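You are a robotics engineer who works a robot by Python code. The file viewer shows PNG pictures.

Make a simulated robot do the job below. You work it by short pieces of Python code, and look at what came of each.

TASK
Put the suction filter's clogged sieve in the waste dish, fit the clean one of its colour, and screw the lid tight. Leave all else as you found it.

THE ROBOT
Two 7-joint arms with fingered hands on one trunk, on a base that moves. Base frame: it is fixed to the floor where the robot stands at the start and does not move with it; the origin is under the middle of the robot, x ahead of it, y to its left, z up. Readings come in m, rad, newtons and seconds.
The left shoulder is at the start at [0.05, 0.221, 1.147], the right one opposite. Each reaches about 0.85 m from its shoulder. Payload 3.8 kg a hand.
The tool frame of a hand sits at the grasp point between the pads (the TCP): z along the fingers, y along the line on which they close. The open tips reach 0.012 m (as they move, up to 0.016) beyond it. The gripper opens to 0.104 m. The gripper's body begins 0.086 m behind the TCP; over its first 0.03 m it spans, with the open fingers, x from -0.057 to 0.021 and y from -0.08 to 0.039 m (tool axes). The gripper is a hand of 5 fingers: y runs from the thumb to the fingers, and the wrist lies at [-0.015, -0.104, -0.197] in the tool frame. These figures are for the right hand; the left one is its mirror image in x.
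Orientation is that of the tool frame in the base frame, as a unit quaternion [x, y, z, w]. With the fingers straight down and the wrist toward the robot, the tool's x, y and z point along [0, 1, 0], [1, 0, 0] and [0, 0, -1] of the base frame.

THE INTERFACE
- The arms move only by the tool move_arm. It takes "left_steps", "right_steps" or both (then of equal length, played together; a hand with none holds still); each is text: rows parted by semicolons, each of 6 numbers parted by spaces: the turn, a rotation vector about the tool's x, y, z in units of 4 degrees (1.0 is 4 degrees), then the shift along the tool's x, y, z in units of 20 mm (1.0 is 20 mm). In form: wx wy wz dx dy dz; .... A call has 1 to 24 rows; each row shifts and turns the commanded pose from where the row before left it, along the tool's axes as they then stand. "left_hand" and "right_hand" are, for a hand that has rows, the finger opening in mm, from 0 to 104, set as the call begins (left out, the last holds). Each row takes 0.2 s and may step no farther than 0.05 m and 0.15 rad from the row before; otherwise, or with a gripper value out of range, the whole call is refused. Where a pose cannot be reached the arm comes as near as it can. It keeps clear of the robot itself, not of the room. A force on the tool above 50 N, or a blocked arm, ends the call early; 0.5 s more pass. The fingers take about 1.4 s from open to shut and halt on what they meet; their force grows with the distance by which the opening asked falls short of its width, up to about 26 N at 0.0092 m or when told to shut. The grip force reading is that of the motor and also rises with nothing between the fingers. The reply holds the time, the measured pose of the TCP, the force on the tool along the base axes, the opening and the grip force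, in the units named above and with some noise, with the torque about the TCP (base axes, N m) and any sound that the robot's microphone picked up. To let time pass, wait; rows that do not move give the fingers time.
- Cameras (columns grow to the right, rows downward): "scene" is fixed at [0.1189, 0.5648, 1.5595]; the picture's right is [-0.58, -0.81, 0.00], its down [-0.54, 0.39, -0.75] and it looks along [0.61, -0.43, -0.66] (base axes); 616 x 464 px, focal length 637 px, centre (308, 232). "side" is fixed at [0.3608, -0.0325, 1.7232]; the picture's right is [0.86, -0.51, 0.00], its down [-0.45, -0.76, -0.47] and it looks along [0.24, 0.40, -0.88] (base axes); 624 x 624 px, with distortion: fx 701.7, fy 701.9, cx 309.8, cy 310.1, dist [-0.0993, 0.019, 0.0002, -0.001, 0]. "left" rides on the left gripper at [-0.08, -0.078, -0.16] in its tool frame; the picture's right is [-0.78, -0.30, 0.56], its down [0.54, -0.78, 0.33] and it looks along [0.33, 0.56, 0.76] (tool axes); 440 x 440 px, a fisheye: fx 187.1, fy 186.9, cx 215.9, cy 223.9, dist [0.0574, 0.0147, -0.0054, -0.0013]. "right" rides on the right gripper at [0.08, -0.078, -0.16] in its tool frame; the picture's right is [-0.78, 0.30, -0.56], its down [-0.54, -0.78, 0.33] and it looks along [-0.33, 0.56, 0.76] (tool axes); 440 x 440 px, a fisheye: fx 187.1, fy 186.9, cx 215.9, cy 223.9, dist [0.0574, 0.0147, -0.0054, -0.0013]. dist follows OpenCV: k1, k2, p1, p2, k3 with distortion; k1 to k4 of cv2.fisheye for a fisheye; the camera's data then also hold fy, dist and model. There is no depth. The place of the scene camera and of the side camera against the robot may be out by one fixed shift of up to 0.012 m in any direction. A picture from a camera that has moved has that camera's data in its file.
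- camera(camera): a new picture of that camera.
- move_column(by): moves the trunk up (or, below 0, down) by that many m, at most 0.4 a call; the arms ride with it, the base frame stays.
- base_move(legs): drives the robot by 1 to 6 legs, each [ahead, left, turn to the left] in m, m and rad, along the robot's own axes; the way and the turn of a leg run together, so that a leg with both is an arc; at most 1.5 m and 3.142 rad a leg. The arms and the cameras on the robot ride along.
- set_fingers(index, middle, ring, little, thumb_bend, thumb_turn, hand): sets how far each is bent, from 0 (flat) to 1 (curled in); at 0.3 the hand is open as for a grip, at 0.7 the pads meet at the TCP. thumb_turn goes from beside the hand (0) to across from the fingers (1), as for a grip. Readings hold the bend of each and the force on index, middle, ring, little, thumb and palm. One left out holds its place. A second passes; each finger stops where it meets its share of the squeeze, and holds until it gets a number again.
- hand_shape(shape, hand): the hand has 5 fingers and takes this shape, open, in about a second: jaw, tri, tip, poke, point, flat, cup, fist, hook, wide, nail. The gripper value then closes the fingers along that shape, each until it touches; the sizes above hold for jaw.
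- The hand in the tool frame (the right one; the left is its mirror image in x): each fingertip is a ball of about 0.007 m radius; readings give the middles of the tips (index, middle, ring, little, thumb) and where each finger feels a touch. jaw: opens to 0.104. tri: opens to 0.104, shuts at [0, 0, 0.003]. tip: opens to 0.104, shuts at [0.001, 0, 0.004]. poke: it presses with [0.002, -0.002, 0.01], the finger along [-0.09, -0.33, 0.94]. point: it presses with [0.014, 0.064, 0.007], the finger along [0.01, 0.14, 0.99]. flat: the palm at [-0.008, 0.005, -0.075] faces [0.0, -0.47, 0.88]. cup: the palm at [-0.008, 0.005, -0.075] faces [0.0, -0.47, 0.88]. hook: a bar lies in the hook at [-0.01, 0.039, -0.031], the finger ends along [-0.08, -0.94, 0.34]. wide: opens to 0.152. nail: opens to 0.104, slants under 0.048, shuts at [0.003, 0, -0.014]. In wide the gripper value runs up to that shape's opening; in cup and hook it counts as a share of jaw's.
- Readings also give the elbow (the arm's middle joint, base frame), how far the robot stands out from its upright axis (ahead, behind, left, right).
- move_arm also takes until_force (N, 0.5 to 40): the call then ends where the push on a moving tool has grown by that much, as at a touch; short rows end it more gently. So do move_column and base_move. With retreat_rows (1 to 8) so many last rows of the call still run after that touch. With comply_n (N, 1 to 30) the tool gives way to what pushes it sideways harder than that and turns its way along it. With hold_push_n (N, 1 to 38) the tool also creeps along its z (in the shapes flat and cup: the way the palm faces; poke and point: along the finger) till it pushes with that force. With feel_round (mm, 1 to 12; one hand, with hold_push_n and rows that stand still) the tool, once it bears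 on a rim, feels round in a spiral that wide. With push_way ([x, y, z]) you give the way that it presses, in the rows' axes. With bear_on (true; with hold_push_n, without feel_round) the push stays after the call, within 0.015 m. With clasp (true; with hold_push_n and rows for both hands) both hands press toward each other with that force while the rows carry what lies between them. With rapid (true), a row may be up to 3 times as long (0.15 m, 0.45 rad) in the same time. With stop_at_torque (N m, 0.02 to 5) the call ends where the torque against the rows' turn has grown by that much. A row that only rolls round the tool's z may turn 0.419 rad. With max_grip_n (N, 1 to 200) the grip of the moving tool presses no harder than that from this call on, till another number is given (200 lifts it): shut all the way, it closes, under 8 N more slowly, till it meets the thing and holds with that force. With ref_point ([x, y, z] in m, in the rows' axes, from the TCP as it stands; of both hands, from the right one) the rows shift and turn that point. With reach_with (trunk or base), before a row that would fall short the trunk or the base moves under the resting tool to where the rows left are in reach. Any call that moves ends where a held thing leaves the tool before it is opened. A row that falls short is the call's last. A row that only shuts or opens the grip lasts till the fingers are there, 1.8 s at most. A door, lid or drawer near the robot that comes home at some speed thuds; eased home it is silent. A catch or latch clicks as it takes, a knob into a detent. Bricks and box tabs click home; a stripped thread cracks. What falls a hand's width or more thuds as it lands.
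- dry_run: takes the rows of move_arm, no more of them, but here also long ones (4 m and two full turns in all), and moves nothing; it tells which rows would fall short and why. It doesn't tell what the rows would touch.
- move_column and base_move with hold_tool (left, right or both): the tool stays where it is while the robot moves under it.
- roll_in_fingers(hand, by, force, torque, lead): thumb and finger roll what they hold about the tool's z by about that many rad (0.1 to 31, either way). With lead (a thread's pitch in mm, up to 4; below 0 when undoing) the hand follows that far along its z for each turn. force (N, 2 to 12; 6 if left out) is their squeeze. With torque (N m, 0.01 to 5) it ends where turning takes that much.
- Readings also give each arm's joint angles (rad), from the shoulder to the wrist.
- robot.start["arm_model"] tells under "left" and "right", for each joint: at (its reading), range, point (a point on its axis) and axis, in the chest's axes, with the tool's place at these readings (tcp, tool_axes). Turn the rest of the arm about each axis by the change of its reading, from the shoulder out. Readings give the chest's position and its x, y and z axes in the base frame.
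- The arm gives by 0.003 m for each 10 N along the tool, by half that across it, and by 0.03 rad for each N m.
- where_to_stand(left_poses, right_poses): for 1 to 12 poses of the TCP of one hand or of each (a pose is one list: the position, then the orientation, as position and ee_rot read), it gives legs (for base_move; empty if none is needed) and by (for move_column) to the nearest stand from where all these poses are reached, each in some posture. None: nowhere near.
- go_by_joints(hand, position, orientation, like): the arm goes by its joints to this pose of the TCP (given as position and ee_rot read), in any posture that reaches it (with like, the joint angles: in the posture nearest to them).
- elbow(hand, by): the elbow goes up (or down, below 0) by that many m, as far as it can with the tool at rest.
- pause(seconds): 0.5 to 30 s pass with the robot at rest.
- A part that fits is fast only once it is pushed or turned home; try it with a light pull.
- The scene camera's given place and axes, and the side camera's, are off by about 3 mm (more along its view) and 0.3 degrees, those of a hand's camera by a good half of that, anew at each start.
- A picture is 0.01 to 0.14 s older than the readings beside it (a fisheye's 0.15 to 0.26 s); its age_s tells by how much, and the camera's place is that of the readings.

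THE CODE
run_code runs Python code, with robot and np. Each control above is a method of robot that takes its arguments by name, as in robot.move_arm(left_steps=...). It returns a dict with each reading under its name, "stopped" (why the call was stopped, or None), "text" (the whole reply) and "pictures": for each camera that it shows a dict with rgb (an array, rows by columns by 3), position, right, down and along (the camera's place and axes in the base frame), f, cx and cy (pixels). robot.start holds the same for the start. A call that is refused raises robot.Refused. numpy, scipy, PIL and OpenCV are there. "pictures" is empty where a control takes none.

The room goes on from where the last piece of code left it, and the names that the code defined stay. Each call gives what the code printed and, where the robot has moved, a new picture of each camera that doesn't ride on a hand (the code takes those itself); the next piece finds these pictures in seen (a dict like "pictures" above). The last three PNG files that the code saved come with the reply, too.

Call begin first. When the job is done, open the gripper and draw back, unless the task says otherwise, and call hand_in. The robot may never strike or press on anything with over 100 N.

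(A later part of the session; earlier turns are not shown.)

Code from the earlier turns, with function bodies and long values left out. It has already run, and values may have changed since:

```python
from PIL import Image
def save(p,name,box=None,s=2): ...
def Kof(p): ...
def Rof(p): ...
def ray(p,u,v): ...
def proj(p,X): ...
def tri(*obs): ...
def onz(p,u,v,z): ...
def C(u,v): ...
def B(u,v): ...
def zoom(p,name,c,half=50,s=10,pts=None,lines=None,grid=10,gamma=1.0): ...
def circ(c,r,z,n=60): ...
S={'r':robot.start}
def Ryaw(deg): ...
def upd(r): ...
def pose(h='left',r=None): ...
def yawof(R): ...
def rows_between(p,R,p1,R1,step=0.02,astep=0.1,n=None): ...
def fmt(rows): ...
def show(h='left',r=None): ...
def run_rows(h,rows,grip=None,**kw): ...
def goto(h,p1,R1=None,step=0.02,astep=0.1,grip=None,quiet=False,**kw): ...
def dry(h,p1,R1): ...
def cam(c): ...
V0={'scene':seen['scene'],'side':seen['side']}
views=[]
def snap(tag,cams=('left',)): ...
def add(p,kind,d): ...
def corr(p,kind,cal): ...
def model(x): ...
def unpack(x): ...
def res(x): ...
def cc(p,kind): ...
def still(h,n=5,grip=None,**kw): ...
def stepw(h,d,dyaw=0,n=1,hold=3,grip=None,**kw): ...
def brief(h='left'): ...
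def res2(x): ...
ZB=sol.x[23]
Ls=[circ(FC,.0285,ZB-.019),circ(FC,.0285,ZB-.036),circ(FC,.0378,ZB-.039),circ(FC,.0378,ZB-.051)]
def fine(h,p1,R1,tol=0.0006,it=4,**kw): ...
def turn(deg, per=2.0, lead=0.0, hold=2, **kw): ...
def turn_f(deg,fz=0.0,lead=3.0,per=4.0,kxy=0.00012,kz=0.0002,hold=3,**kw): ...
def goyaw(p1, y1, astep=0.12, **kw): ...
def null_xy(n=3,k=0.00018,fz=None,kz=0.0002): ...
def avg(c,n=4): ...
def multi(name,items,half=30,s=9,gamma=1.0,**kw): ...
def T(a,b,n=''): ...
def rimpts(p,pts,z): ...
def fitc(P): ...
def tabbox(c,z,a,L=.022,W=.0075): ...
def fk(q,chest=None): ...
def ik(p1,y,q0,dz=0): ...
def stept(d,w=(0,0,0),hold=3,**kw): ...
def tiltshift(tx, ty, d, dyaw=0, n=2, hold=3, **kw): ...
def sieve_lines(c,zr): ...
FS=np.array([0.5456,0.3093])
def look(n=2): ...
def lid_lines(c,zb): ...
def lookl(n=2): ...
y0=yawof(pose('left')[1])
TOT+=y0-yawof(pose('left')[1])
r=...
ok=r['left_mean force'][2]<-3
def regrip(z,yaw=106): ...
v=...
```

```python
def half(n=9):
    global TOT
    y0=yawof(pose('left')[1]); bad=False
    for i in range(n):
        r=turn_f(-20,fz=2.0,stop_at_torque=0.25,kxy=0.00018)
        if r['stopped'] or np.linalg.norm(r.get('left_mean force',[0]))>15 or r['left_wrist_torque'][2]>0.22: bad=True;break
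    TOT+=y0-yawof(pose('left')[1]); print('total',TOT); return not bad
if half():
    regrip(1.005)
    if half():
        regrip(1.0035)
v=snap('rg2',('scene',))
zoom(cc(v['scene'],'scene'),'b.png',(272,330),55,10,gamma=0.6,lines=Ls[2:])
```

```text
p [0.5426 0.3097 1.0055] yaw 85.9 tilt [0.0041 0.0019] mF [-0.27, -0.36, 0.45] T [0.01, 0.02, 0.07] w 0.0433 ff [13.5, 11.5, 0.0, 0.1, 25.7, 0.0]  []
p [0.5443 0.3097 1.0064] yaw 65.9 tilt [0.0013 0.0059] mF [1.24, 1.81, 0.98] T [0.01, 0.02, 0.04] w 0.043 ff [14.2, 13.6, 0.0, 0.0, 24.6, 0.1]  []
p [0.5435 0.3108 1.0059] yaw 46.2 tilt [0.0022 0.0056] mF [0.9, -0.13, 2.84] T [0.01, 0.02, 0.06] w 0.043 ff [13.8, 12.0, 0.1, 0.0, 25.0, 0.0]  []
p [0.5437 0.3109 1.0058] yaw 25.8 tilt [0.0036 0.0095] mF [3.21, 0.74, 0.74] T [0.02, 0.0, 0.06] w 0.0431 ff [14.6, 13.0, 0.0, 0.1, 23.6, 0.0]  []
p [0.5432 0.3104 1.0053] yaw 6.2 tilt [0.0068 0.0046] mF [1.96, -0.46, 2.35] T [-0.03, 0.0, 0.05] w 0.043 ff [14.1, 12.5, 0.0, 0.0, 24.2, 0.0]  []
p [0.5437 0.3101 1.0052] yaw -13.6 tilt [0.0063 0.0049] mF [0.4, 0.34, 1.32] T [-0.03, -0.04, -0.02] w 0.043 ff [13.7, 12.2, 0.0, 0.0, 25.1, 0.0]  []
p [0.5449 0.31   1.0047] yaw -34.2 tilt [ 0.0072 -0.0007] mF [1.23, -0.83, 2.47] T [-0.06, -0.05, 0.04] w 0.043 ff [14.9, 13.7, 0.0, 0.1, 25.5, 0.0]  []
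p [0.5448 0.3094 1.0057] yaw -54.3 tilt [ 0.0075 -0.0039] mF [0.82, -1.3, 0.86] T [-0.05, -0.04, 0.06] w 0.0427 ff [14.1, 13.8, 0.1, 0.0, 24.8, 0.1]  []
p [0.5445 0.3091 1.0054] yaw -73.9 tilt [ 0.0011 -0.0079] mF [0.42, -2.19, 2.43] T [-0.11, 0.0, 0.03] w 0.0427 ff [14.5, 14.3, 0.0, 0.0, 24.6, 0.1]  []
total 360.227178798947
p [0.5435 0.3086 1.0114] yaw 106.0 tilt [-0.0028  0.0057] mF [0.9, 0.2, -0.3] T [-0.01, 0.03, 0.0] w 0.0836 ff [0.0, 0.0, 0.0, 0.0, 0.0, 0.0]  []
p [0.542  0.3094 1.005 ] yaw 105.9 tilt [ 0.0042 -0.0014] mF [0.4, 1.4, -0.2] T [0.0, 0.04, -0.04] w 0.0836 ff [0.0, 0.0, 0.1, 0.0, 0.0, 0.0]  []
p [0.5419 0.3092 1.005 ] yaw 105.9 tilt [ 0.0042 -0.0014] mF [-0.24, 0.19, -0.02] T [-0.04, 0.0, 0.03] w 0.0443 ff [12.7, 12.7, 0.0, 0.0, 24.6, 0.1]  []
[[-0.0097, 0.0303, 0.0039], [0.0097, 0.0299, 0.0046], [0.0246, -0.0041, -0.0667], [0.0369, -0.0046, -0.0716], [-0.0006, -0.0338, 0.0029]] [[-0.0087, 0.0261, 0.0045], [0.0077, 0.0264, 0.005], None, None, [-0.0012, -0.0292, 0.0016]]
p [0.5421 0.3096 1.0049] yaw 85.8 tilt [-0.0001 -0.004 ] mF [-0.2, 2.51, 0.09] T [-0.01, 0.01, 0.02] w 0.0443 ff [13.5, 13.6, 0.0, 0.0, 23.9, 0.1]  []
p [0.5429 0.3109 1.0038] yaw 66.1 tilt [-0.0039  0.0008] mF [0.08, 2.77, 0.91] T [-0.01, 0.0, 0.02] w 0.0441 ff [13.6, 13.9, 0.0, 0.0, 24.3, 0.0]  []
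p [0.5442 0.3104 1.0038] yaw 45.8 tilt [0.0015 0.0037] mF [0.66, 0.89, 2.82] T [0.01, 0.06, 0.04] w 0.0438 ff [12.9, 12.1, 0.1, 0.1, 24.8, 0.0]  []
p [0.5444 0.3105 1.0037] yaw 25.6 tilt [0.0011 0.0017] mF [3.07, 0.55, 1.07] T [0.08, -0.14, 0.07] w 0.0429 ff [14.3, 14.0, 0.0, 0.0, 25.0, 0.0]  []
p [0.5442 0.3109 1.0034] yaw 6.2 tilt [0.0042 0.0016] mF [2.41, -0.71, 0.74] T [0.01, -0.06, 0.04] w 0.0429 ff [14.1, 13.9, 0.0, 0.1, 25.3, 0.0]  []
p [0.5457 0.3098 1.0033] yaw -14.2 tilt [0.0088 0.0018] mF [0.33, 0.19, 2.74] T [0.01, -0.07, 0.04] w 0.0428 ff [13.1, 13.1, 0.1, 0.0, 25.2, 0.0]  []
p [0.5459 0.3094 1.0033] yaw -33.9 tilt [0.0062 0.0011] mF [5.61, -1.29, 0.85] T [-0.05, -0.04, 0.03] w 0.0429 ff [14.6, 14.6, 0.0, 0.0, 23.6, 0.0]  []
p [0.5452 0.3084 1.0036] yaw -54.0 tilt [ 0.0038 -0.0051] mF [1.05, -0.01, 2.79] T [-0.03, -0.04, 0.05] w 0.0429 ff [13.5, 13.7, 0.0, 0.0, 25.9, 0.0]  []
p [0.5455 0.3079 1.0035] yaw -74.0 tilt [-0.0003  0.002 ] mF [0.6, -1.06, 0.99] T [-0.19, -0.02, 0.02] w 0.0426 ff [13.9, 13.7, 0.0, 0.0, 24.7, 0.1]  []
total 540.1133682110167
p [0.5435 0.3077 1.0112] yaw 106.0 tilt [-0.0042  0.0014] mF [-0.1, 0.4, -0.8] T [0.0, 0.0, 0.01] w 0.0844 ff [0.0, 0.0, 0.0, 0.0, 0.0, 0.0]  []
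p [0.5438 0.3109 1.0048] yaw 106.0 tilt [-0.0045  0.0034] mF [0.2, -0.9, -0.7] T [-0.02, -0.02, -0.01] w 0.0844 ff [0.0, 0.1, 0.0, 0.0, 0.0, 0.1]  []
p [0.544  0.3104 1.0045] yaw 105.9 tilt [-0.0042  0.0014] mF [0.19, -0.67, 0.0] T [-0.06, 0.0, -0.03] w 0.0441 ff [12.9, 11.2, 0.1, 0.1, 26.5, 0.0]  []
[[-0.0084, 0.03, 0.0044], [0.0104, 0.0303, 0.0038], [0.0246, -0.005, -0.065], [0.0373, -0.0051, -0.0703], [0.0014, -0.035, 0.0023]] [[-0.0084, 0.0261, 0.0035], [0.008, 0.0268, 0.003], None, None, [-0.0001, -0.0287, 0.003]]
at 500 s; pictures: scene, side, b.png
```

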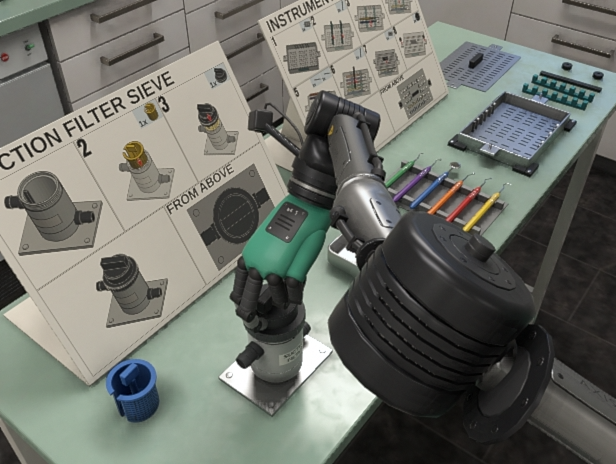

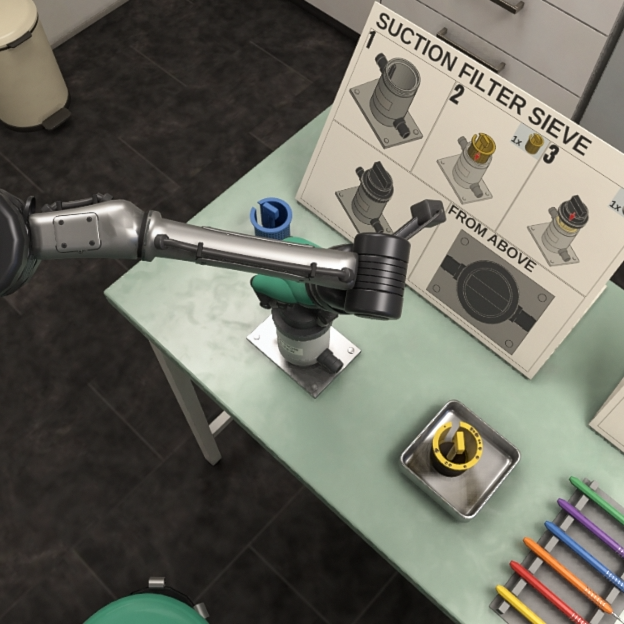

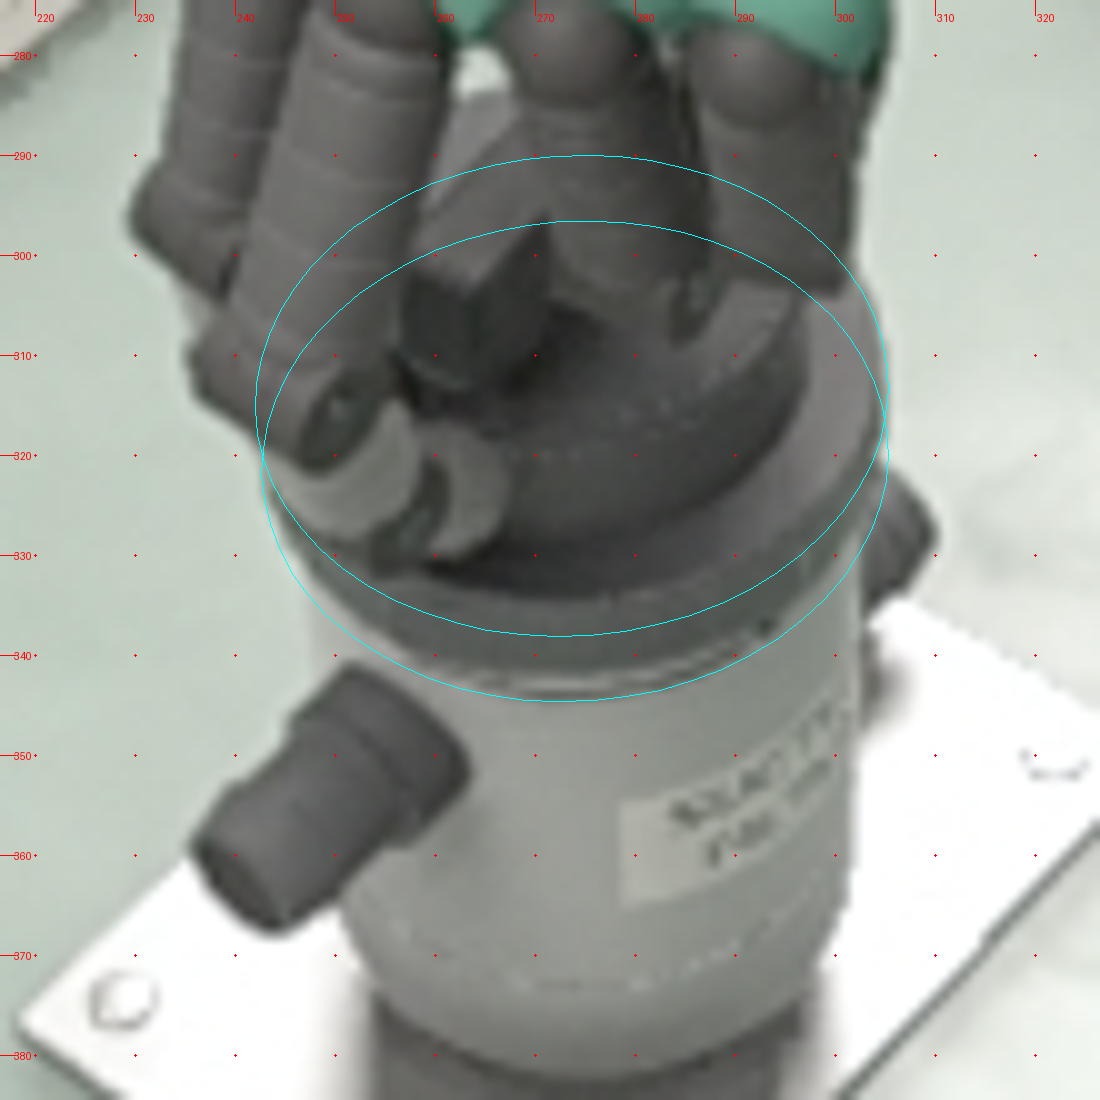

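```python
if half():
    regrip(1.002)
    if half():
        regrip(1.0005)
v=snap('rg3',('scene',))
zoom(cc(v['scene'],'scene'),'b.png',(272,330),55,10,gamma=0.6,lines=Ls[2:])
```

```text
p [0.5434 0.3104 1.0043] yaw 85.8 tilt [-0.0039  0.0021] mF [1.42, -1.47, 1.47] T [-0.01, 0.0, 0.06] w 0.0435 ff [13.0, 12.5, 0.0, 0.0, 25.9, 0.0]  []
p [0.5443 0.3105 1.0034] yaw 65.8 tilt [ 0.002  -0.0004] mF [-1.92, -1.53, 0.34] T [0.03, 0.03, 0.05] w 0.0431 ff [12.4, 12.7, 0.1, 0.0, 26.6, 0.0]  []
p [0.5443 0.3102 1.0031] yaw 45.8 tilt [0.006  0.0041] mF [-0.28, -0.14, 2.7] T [-0.03, 0.03, 0.02] w 0.0431 ff [13.5, 13.4, 0.0, 0.0, 26.1, 0.0]  []
p [0.5443 0.31   1.0029] yaw 25.8 tilt [0.0011 0.0017] mF [1.79, 0.63, 2.33] T [0.03, -0.03, 0.04] w 0.043 ff [14.0, 13.8, 0.1, 0.0, 25.6, 0.0]  []
p [0.5449 0.3102 1.0018] yaw 5.8 tilt [0.004  0.0045] mF [1.77, -1.78, 2.78] T [0.0, 0.0, 0.06] w 0.0431 ff [14.3, 13.1, 0.0, 0.0, 25.3, 0.0]  []
p [0.5452 0.3098 1.0018] yaw -14.1 tilt [0.0032 0.0025] mF [0.14, 0.06, 1.0] T [0.02, -0.02, 0.06] w 0.0431 ff [13.2, 11.9, 0.0, 0.1, 25.0, 0.1]  []
p [0.5452 0.3094 1.003 ] yaw -34.2 tilt [0.0053 0.0028] mF [-1.69, -2.53, 0.0] T [-0.01, 0.02, 0.02] w 0.0432 ff [13.2, 11.7, 0.1, 0.0, 25.1, 0.1]  []
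p [0.5444 0.3086 1.0018] yaw -54.4 tilt [ 0.0069 -0.002 ] mF [-1.01, 0.15, 2.49] T [-0.06, -0.05, 0.0] w 0.0425 ff [13.2, 14.0, 0.1, 0.1, 25.9, 0.1]  []
p [0.5449 0.3087 1.0016] yaw -74.1 tilt [ 0.0006 -0.004 ] mF [0.32, -0.29, 3.18] T [-0.03, 0.02, 0.05] w 0.0432 ff [13.9, 13.3, 0.1, 0.0, 26.0, 0.1]  []
total 720.11303779953
p [0.5444 0.3096 1.0094] yaw 106.1 tilt [-0.004  -0.0006] mF [0.2, -0.7, -0.8] T [-0.02, 0.0, -0.01] w 0.0863 ff [0.0, 0.1, 0.0, 0.0, 0.0, 0.0]  []
p [0.5419 0.3107 1.0021] yaw 105.9 tilt [0.0031 0.0065] mF [0.8, -0.2, -0.5] T [0.02, 0.03, -0.02] w 0.0863 ff [0.0, 0.1, 0.0, 0.0, 0.0, 0.0]  []
p [0.5416 0.3109 1.0018] yaw 106.0 tilt [0.0009 0.0082] mF [-0.46, 0.15, 0.08] T [0.01, 0.03, 0.07] w 0.0427 ff [13.6, 12.6, 0.1, 0.0, 25.9, 0.0]  []
[[-0.0083, 0.0291, 0.0043], [0.0088, 0.0296, 0.0038], [0.0249, -0.0073, -0.0642], [0.036, -0.0087, -0.0678], [0.0011, -0.0353, 0.0032]] [[-0.009, 0.0246, 0.0042], [0.0071, 0.0253, 0.0033], None, None, [-0.0001, -0.031, 0.0029]]
p [0.5422 0.3121 1.0012] yaw 85.9 tilt [0. 0.] mF [-1.06, 0.32, -0.04] T [0.04, 0.02, 0.04] w 0.0423 ff [13.4, 12.5, 0.0, 0.0, 26.3, 0.0]  []
p [0.543  0.3116 1.0018] yaw 66.0 tilt [0.0004 0.002 ] mF [1.97, 1.73, 0.88] T [0.12, -0.04, 0.07] w 0.0421 ff [14.1, 13.6, 0.0, 0.0, 25.5, 0.0]  []
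p [0.5442 0.3116 1.0005] yaw 45.8 tilt [0.0041 0.0048] mF [2.65, -0.61, 0.66] T [0.02, -0.02, 0.04] w 0.0421 ff [13.9, 12.9, 0.1, 0.0, 25.5, 0.0]  []
p [0.5447 0.3111 1.0003] yaw 26.2 tilt [0.0076 0.0047] mF [4.92, 0.1, 3.31] T [0.0, -0.01, 0.06] w 0.0421 ff [15.1, 14.3, 0.0, 0.0, 24.6, 0.0]  []
p [0.5463 0.31   1.0006] yaw 6.3 tilt [0.0085 0.0005] mF [2.23, -3.18, 0.64] T [-0.03, -0.01, 0.08] w 0.0421 ff [14.3, 13.0, 0.1, 0.0, 25.4, 0.0]  []
p [0.5459 0.3093 0.9994] yaw -14.1 tilt [ 0.0112 -0.0014] mF [2.84, -1.67, 0.34] T [-0.05, -0.06, 0.04] w 0.0419 ff [14.4, 15.2, 0.0, 0.0, 24.7, 0.1]  []
p [0.5464 0.3086 1.0008] yaw -34.1 tilt [ 0.0036 -0.0026] mF [0.52, -3.35, 0.86] T [-0.07, -0.11, 0.05] w 0.0422 ff [14.4, 15.5, 0.0, 0.1, 26.1, 0.0]  []
p [0.5462 0.3071 1.0004] yaw -54.3 tilt [ 0.0075 -0.0039] mF [-0.69, -3.61, 2.24] T [-0.08, -0.09, 0.05] w 0.0421 ff [14.9, 15.8, 0.0, 0.0, 25.8, 0.1]  []
p [0.5458 0.3067 1.0002] yaw -73.9 tilt [ 0.0014 -0.0099] mF [1.02, -2.75, 2.02] T [-0.12, -0.04, 0.05] w 0.0417 ff [14.4, 15.1, 0.0, 0.0, 25.3, 0.0]  []
total 899.9998226631717
p [0.5443 0.3096 1.0064] yaw 106.1 tilt [0.0014 0.0042] mF [-0.9, 0.9, 1.2] T [0.02, -0.03, -0.02] w 0.0845 ff [0.1, 0.0, 0.1, 0.0, 0.1, 0.0]  []
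p [0.542  0.3102 1.0009] yaw 106.1 tilt [0.0054 0.0048] mF [0.4, -0.1, -0.4] T [-0.01, 0.01, 0.01] w 0.0845 ff [0.1, 0.1, 0.0, 0.0, 0.0, 0.0]  []
p [0.5421 0.3096 1.0009] yaw 106.1 tilt [0.0051 0.0068] mF [-0.22, -0.2, -0.16] T [-0.03, -0.02, 0.04] w 0.0438 ff [13.0, 13.1, 0.1, 0.0, 26.1, 0.1]  []
[[-0.0089, 0.0303, 0.0037], [0.0088, 0.0306, 0.0037], [0.0252, -0.0052, -0.0655], [0.0365, -0.0053, -0.0701], [-0.0002, -0.0333, 0.0025]] [[-0.0084, 0.0267, 0.0027], [0.0064, 0.0263, 0.0037], None, None, [0.0002, -0.0288, 0.0014]]
at 559 s; pictures: scene, side, b.png
```

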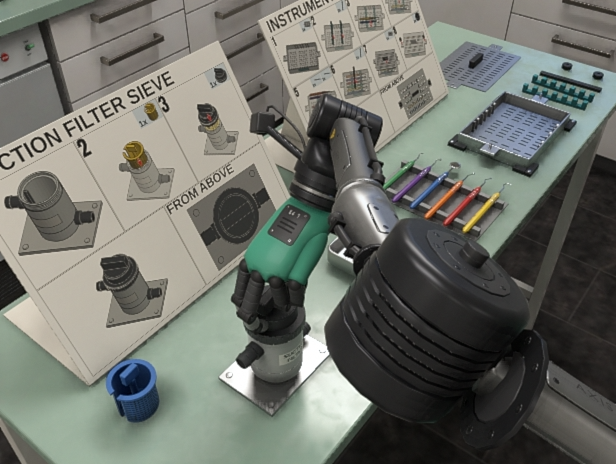

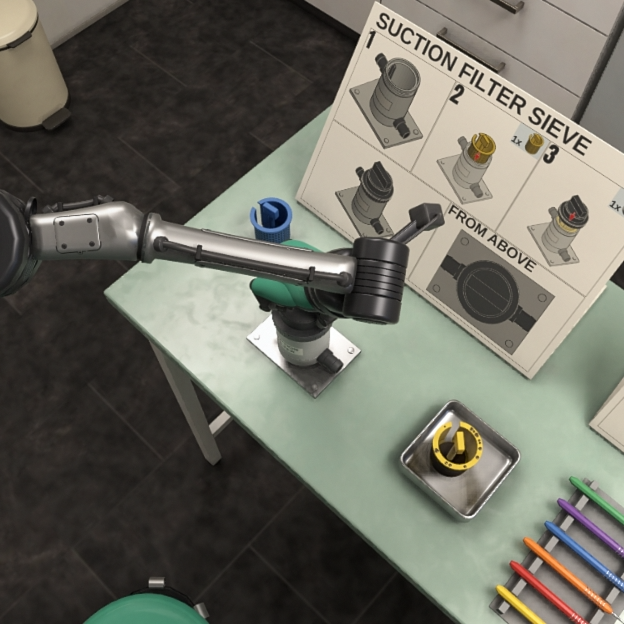

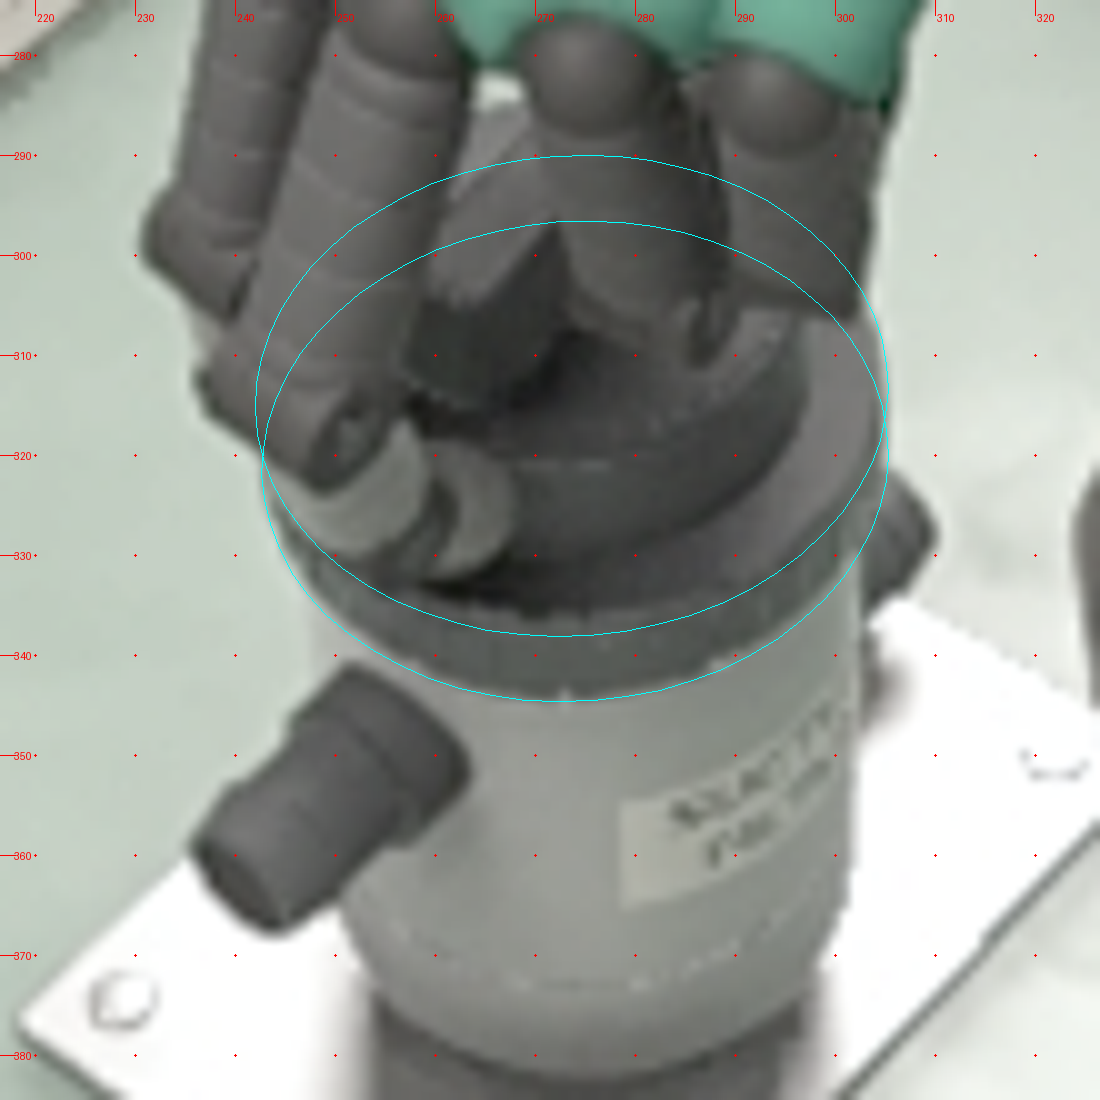

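```python
if half(6):
    for i in range(22):
        r=turn_f(-4,fz=2.0,per=1.5,stop_at_torque=0.3,kxy=0.00015)
        if r['stopped'] or r['left_wrist_torque'][2]>0.42 or yawof(pose('left')[1])<-100: break
print(r['text'][:700])
v=snap('tight',('side','left'))
zoom(cc(v['side'],'side'),'b.png',(303,318),40,13,gamma=0.6,lines=Ls[2:])
```

```text
p [0.5421 0.3098 1.0006] yaw 86.2 tilt [0.0042 0.0059] mF [-1.27, 0.41, 0.83] T [-0.02, -0.02, -0.03] w 0.0438 ff [13.3, 13.4, 0.0, 0.2, 25.9, 0.0]  []
p [0.5443 0.3094 0.9998] yaw 66.2 tilt [0.0052 0.005 ] mF [-0.33, 0.33, 0.96] T [0.0, -0.02, 0.04] w 0.0437 ff [13.5, 13.3, 0.0, 0.0, 25.9, 0.0]  []
p [0.5445 0.3095 0.9995] yaw 46.1 tilt [0.0078 0.0033] mF [0.92, 2.44, 2.33] T [0.0, -0.04, 0.05] w 0.0438 ff [14.0, 14.4, 0.0, 0.1, 25.6, 0.0]  []
p [0.5429 0.3105 0.9988] yaw 25.9 tilt [0.0093 0.0036] mF [-0.07, 0.82, 0.99] T [0.01, -0.02, 0.03] w 0.0437 ff [13.3, 13.7, 0.0, 0.0, 26.2, 0.1]  []
p [0.5433 0.3109 0.9988] yaw 6.0 tilt [ 0.01   -0.0009] mF [2.43, 1.81, 2.26] T [0.03, -0.04, 0.0] w 0.0429 ff [13.7, 13.4, 0.0, 0.1, 24.4, 0.0]  []
p [0.5445 0.3097 0.9997] yaw -13.6 tilt [0.0103 0.003 ] mF [2.5, -0.58, 1.63] T [-0.03, -0.08, 0.03] w 0.043 ff [14.4, 13.0, 0.0, 0.0, 24.2, 0.0]  []
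total 1019.747302072577
p [0.5444 0.3093 0.9996] yaw -18.0 tilt [0.0097 0.0071] mF [3.49, 0.01, 2.69] T [-0.07, -0.14, 0.07] w 0.043 ff [14.3, 14.4, 0.0, 0.1, 24.9, 0.0]  []
p [0.5446 0.3093 0.9995] yaw -21.8 tilt [ 0.0111 -0.0021] mF [2.09, -0.67, 3.0] T [0.0, -0.09, 0.04] w 0.043 ff [14.1, 13.9, 0.0, 0.1, 25.1, 0.0]  []
p [0.5449 0.31   0.9995] yaw -25.7 tilt [0.0068 0.0043] mF [0.05, 0.13, 1.54] T [-0.06, -0.16, 0.06] w 0.0429 ff [13.4, 13.0, 0.0, 0.2, 26.0, 0.1]  []
p [0.545  0.31   0.9995] yaw -30.1 tilt [0.0069 0.004 ] mF [-0.12, -0.17, 0.43] T [-0.1, -0.1, 0.02] w 0.0429 ff [13.5, 12.8, 0.0, 0.1, 25.9, 0.1]  []
p [0.5454 0.3102 0.9994] yaw -33.9 tilt [ 0.0072 -0.0007] mF [0.72, 0.92, 2.69] T [-0.09, -0.14, 0.01] w 0.0429 ff [13.7, 12.8, 0.0, 0.0, 25.6, 0.0]  []
p [0.5454 0.3106 0.9984] yaw -38.0 tilt [0.0063 0.0008] mF [1.95, -0.62, 2.39] T [-0.09, -0.11, 0.07] w 0.0426 ff [14.0, 13.5, 0.0, 0.0, 24.8, 0.0]  []
p [0.5455 0.3103 0.9983] yaw -41.7 tilt [0.0081 0.0014] mF [0.48, 0.22, 3.1] T [-0.08, -0.09, 0.04] w 0.0426 ff [13.3, 12.7, 0.0, 0.1, 25.0, 0.0]  []
p [0.5453 0.3101 0.9988] yaw -45.7 tilt [ 0.006 -0.004] mF [0.84, -0.64, 2.6] T [-0.09, -0.1, 0.07] w 0.0426 ff [13.2, 13.6, 0.1, 0.0, 24.9, 0.0]  []
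p [0.5457 0.3103 0.9989] yaw -49.9 tilt [ 0.0089 -0.001 ] mF [2.48, -1.02, 0.97] T [-0.07, -0.07, 0.08] w 0.0422 ff [14.0, 13.3, 0.0, 0.0, 23.9, 0.0]  []
p [0.5456 0.3103 0.9988] yaw -53.7 tilt [ 0.0031 -0.0032] mF [0.85, -0.13, 1.69] T [-0.07, -0.06, 0.11] w 0.0428 ff [14.4, 13.2, 0.0, 0.0, 24.9, 0.1]  []
p [0.5451 0.3098 0.9987] yaw -57.5 tilt [0.0096 0.0028] mF [1.21, -1.44, 2.38] T [-0.06, -0.03, 0.17] w 0.0428 ff [14.9, 13.9, 0.0, 0.0, 24.5, 0.0]  []
p [0.5456 0.309  0.9991] yaw -61.3 tilt [0.0082 0.    ] mF [0.15, -0.28, 3.49] T [-0.08, -0.05, 0.22] w 0.0426 ff [13.8, 12.8, 0.1, 0.0, 25.3, 0.1]  []
p [0.5459 0.3092 0.9992] yaw -65.5 tilt [ 0.0028 -0.0035] mF [-1.77, -2.37, 0.71] T [-0.08, -0.04, 0.32] w 0.0426 ff [14.8, 13.1, 0.0, 0.0, 25.4, 0.0]  []
p [0.5459 0.3091 0.9991] yaw -69.3 tilt [ 0.0047 -0.0032] mF [-1.46, -2.14, 0.84] T [-0.06, -0.03, 0.35] w 0.0426 ff [14.9, 13.6, 0.1, 0.0, 25.1, 0.0]  []
p [0.5457 0.3086 0.9991] yaw -73.3 tilt [0.002  0.0003] mF [-0.64, -0.88, 0.75] T [-0.11, -0.01, 0.33] w 0.0426 ff [14.2, 13.2, 0.0, 0.0, 25.1, 0.0]  []
p [0.5453 0.3085 0.9988] yaw -76.7 tilt [ 0.0082 -0.0011] mF [-0.66, -0.35, 3.62] T [-0.08, -0.01, 0.54] w 0.0426 ff [14.5, 13.9, 0.0, 0.0, 25.5, 0.1]  []
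t: 591.2
left_position: [0.5453, 0.3085, 0.9988]
left_ee_rot: [0.993, 0.116, 0.004, 0.001]
left_force: [-0.7, -0.7, 2.9]
left_mean force: [-0.66, -0.35, 3.62]
left_wrist_torque: [-0.08, -0.01, 0.54]
left_width: 0.0426
left_grip_force: 26.0
left_shape: tri
left_bend: [0.52, 0.53, 1.0, 1.0, 0.55, 1.0]
left_finger forces: [14.5, 13.9, 0.0, 0.0, 25.5, 0.1]
left_fingertips: [[-0.0079, 0.0302, 0.0036], [0.0094, 0.0304, 0.0047], [0.0245, -0.0042, -0.0653], [0.0365, -0.0053, -0.0701], [0.001, -0.0326, 0.0027]]
left_touch: [[-0.0087, 0.0273, 0.0042], [0.0072, 0.026, 0.0038], -, -, [-0.0003, -0.0294, 0.0026]]
left_joint angles: [-0.953, 2.098, 1.044, 1.342, 2.426, -1.25, -1.229]
left_elbow: [0.209, 0.
at 591 s; pictures: scene, side, b.png
```

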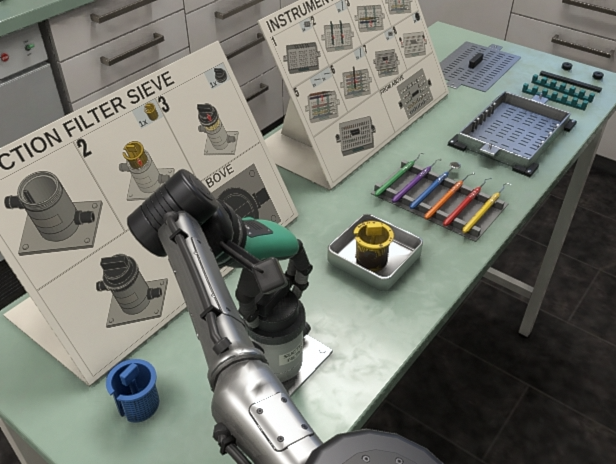

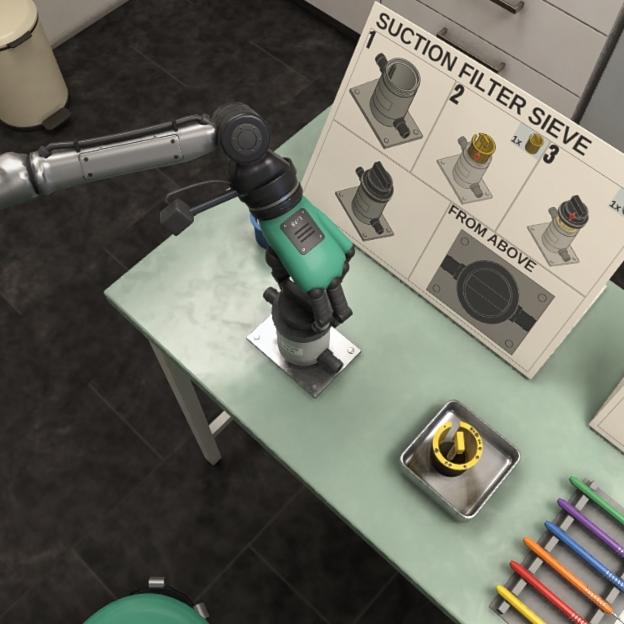

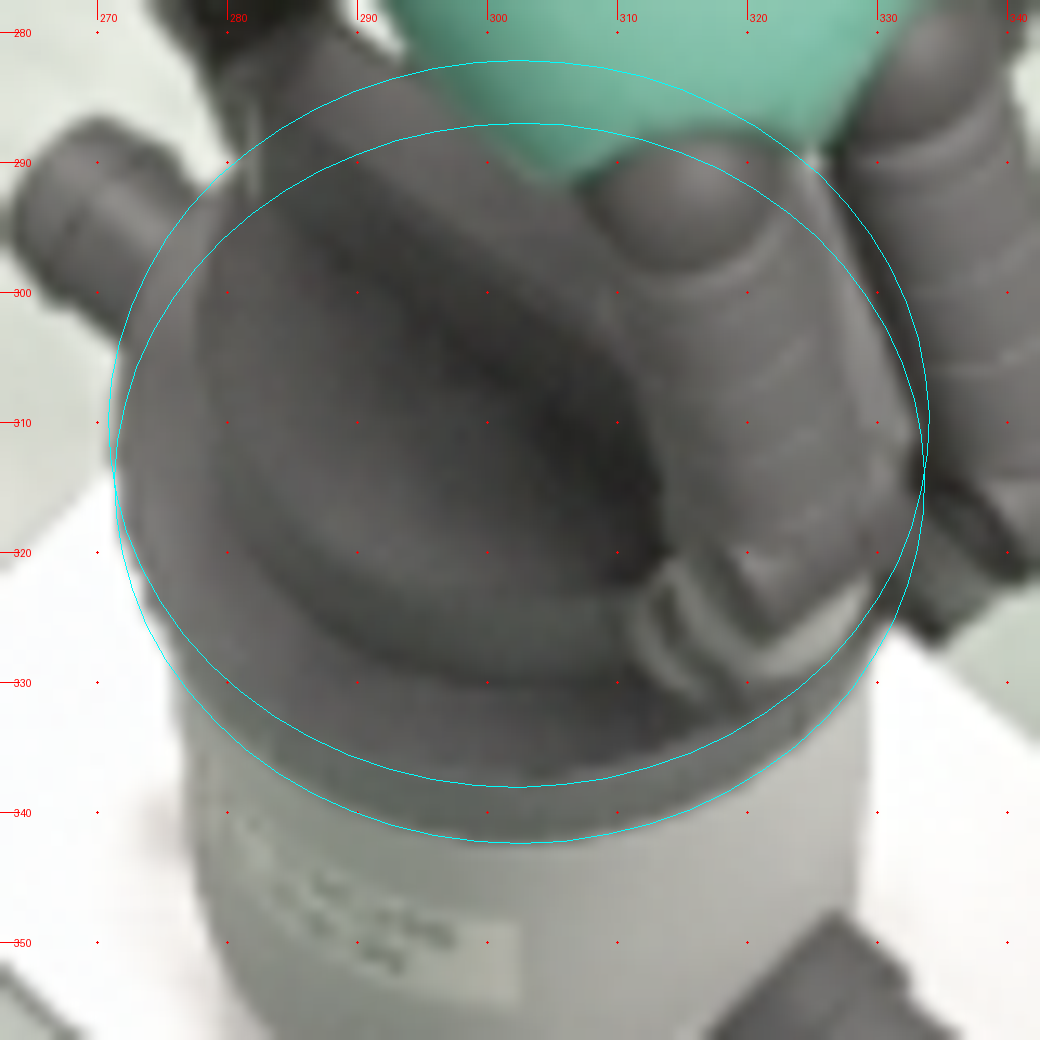

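```python
r=turn(-1.2,per=0.6,hold=3,stop_at_torque=0.3)
print([k for k in r if k not in robot.start])
```

```text
p [0.5455 0.3086 0.9989] yaw -77.8 tilt [0.006  0.0006] mF [0.44, -1.76, 2.79] T [-0.17, -0.05, 0.59] w 0.0427 ff [15.1, 14.2, 0.0, 0.1, 24.7, 0.1]  []
['left_mean force', 'left_touch', 'right_mean force', "left joints allow a turn about the tool's z of"]
at 592 s; pictures: scene, side
```

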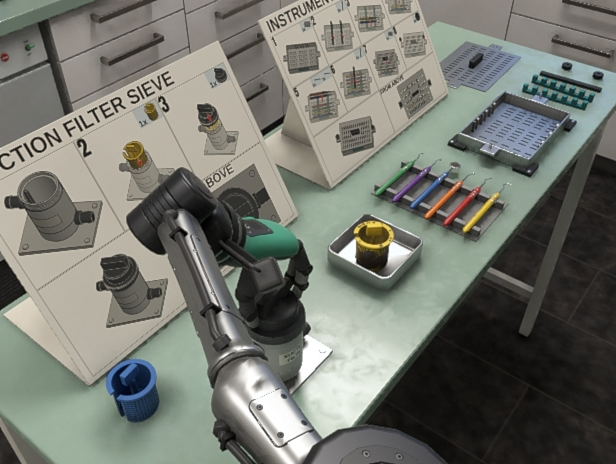

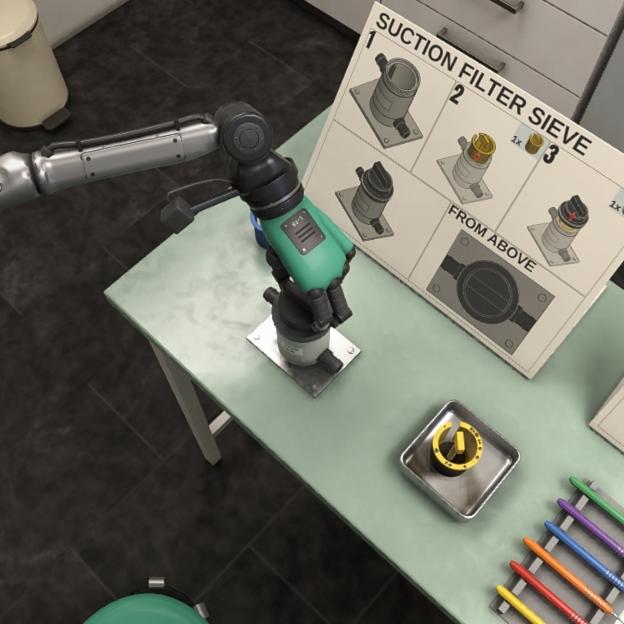

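```python
r=turn(-1.5,per=0.5,hold=3,stop_at_torque=0.25)
still('left',6,grip=84); brief()
p,R=pose('left'); goto('left',p+[0,0,0.03],R,step=0.006,quiet=True); goto('left',p+[0,0,0.09],-70,step=0.015,quiet=True)
goto('left',[0.47,0.35,1.10],-10,step=0.02,quiet=True)
goto('left',[0.40,0.36,1.12],0,step=0.02,quiet=True); brief()
upd(robot.pause(seconds=1))
E={c:avg(c,3) for c in ('side','scene','left')}
multi('a.png',[(E['side'],(303,320)),(views[1]['side'],(303,320))],half=45,s=8,gamma=0.6)
multi('b.png',[(E['scene'],(273,320)),(views[1]['scene'],(273,320))],half=45,s=8,gamma=0.6)
d=np.abs(E['side']['rgb'].astype(int)-V0['side']['rgb'].astype(int)).max(2)
Image.fromarray(np.hstack([E['side']['rgb'],np.repeat(np.clip(d*3,0,255)[...,None],3,2).astype(np.uint8)])).save('c.png')
```

```text
p [0.5459 0.3086 0.9989] yaw -79.3 tilt [ 0.0042 -0.0016] mF [1.67, -1.99, 1.17] T [-0.13, -0.07, 0.68] w 0.0431 ff [15.3, 14.5, 0.0, 0.0, 24.5, 0.0]  []
p [0.5451 0.3094 0.9988] yaw -80.5 tilt [0.002  0.0002] mF [0.51, -0.28, 0.33] T [-0.02, 0.02, 0.02] w 0.0859 ff [0.0, 0.0, 0.0, 0.1, 0.1, 0.0]  []
p [0.4005 0.36   1.1213] yaw -0.5 tilt [0.0028 0.0028] mF [0.9, 0.3, -0.1] T [-0.02, 0.02, -0.01] w 0.0859 ff [0.0, 0.1, 0.0, 0.0, 0.0, 0.1]  []
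at 604 s; pictures: scene, side, a.png, b.png, c.png
```

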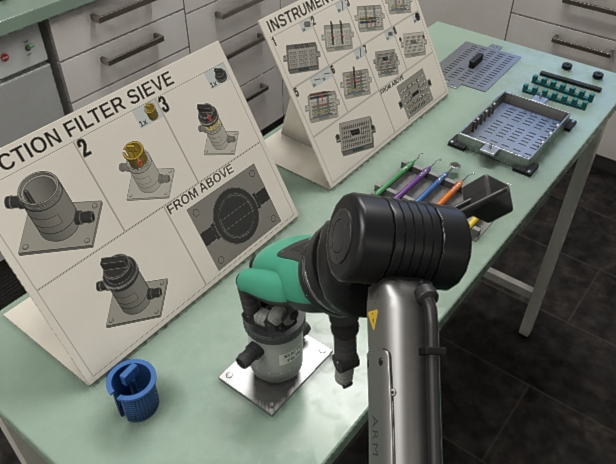

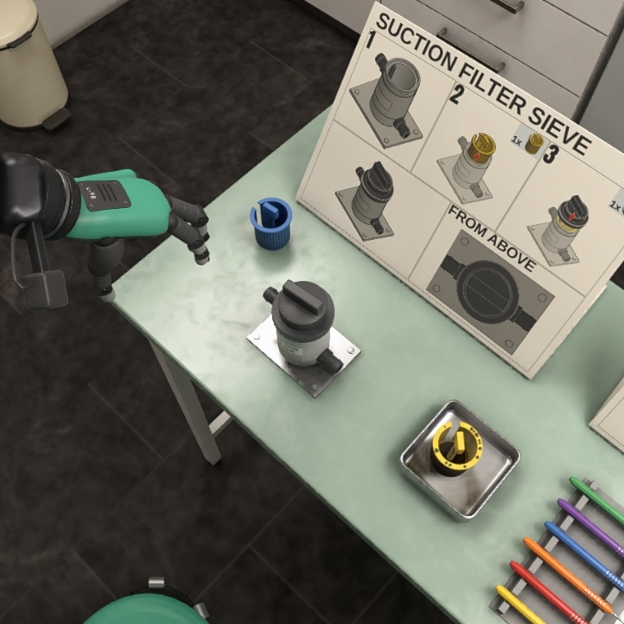

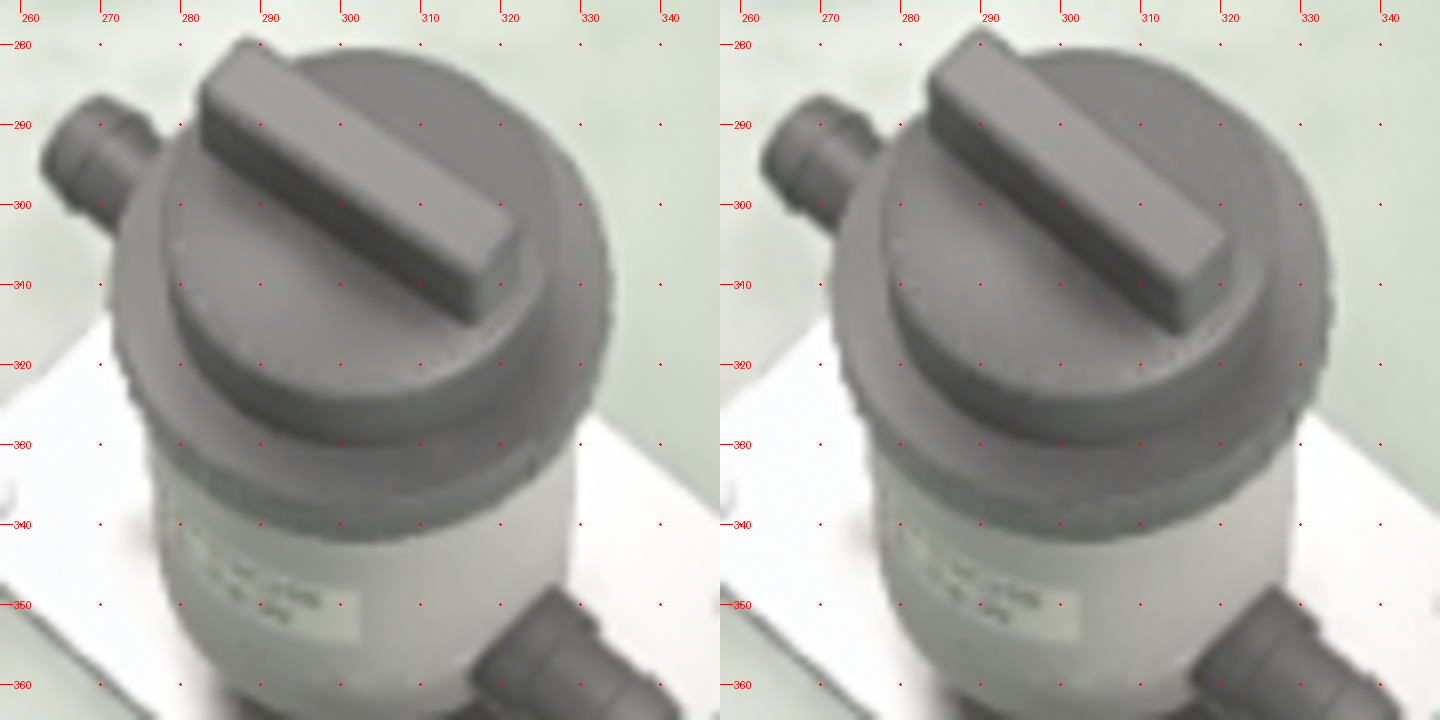

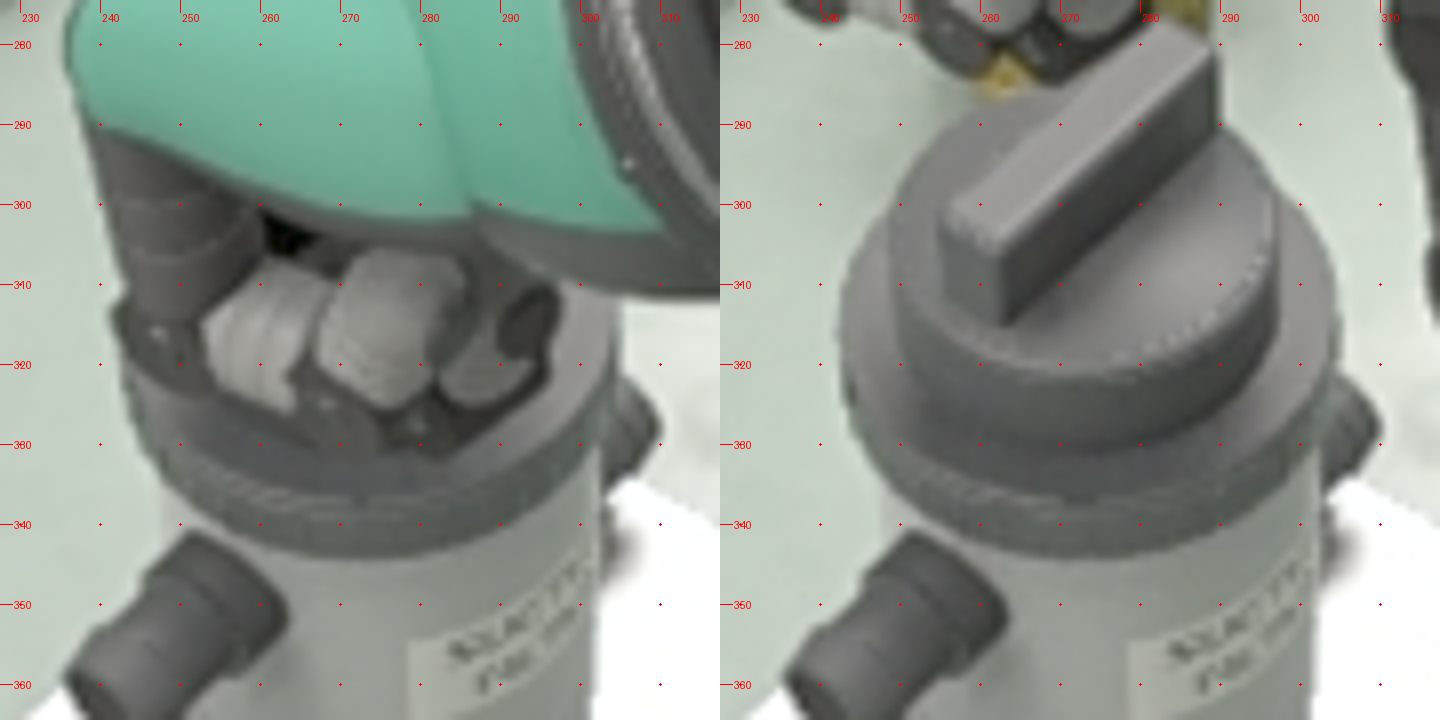

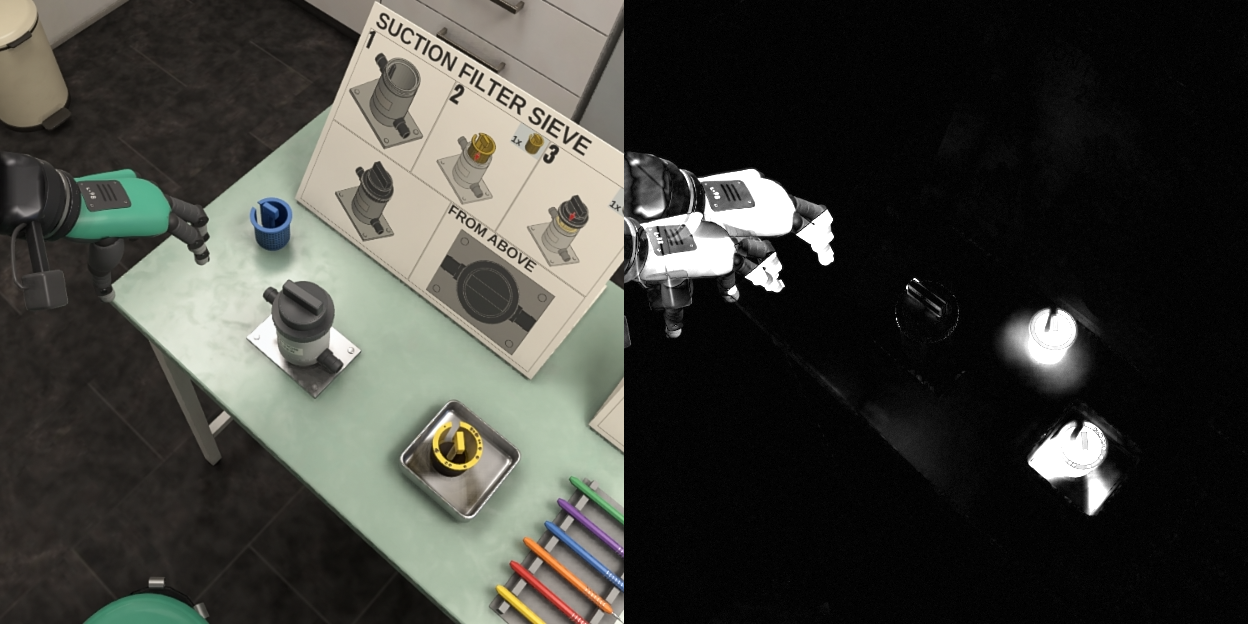

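```python
tv=[v for v in views if v['tag']=='tight'][0]; ts=cc(tv['side'],'side')
def bar(a,z): return tabbox(FS,z,a,L=.050,W=.0116)
multi('a.png',[(ts,(298,298)),(E['side'],(298,298))],half=25,s=15,gamma=0.45,lines=[bar(112,ZB),bar(112,ZB-.0165)])
import scipy.ndimage as ndi
def edge(p,z,a0):
    g=p['rgb'].astype(float).mean(2); best=[]
    for s in np.linspace(-.004,.02,7):
        a=np.radians(a0); u=np.array([np.cos(a),np.sin(a),0]); n=np.array([-u[1],u[0],0]); ts_=np.linspace(.002,.010,81)
        P=np.array([[FS[0],FS[1],z]])+u*s+ts_[:,None]*n; uv=proj(p,P)
        val=ndi.gaussian_filter1d(ndi.map_coordinates(g,[uv[:,1],uv[:,0]],order=3),3,order=1); best.append((s,ts_[np.argmin(val)]))
    b=np.array(best); return a0+np.degrees(np.arctan(np.polyfit(b[:,0],b[:,1],1)[0])),b[:,1].mean()
print('at 0.54',edge(ts,ZB,112),'end',edge(E['side'],ZB,112),'start',edge(cc(views[1]['side'],'side'),ZB,107))
```

```text
at 0.54 (np.float64(111.02811125127596), np.float64(0.0047)) end (np.float64(116.69589619523373), np.float64(0.005757142857142857)) start (np.float64(106.53959739569866), np.float64(0.005357142857142857))
at 604 s; pictures: a.png
```

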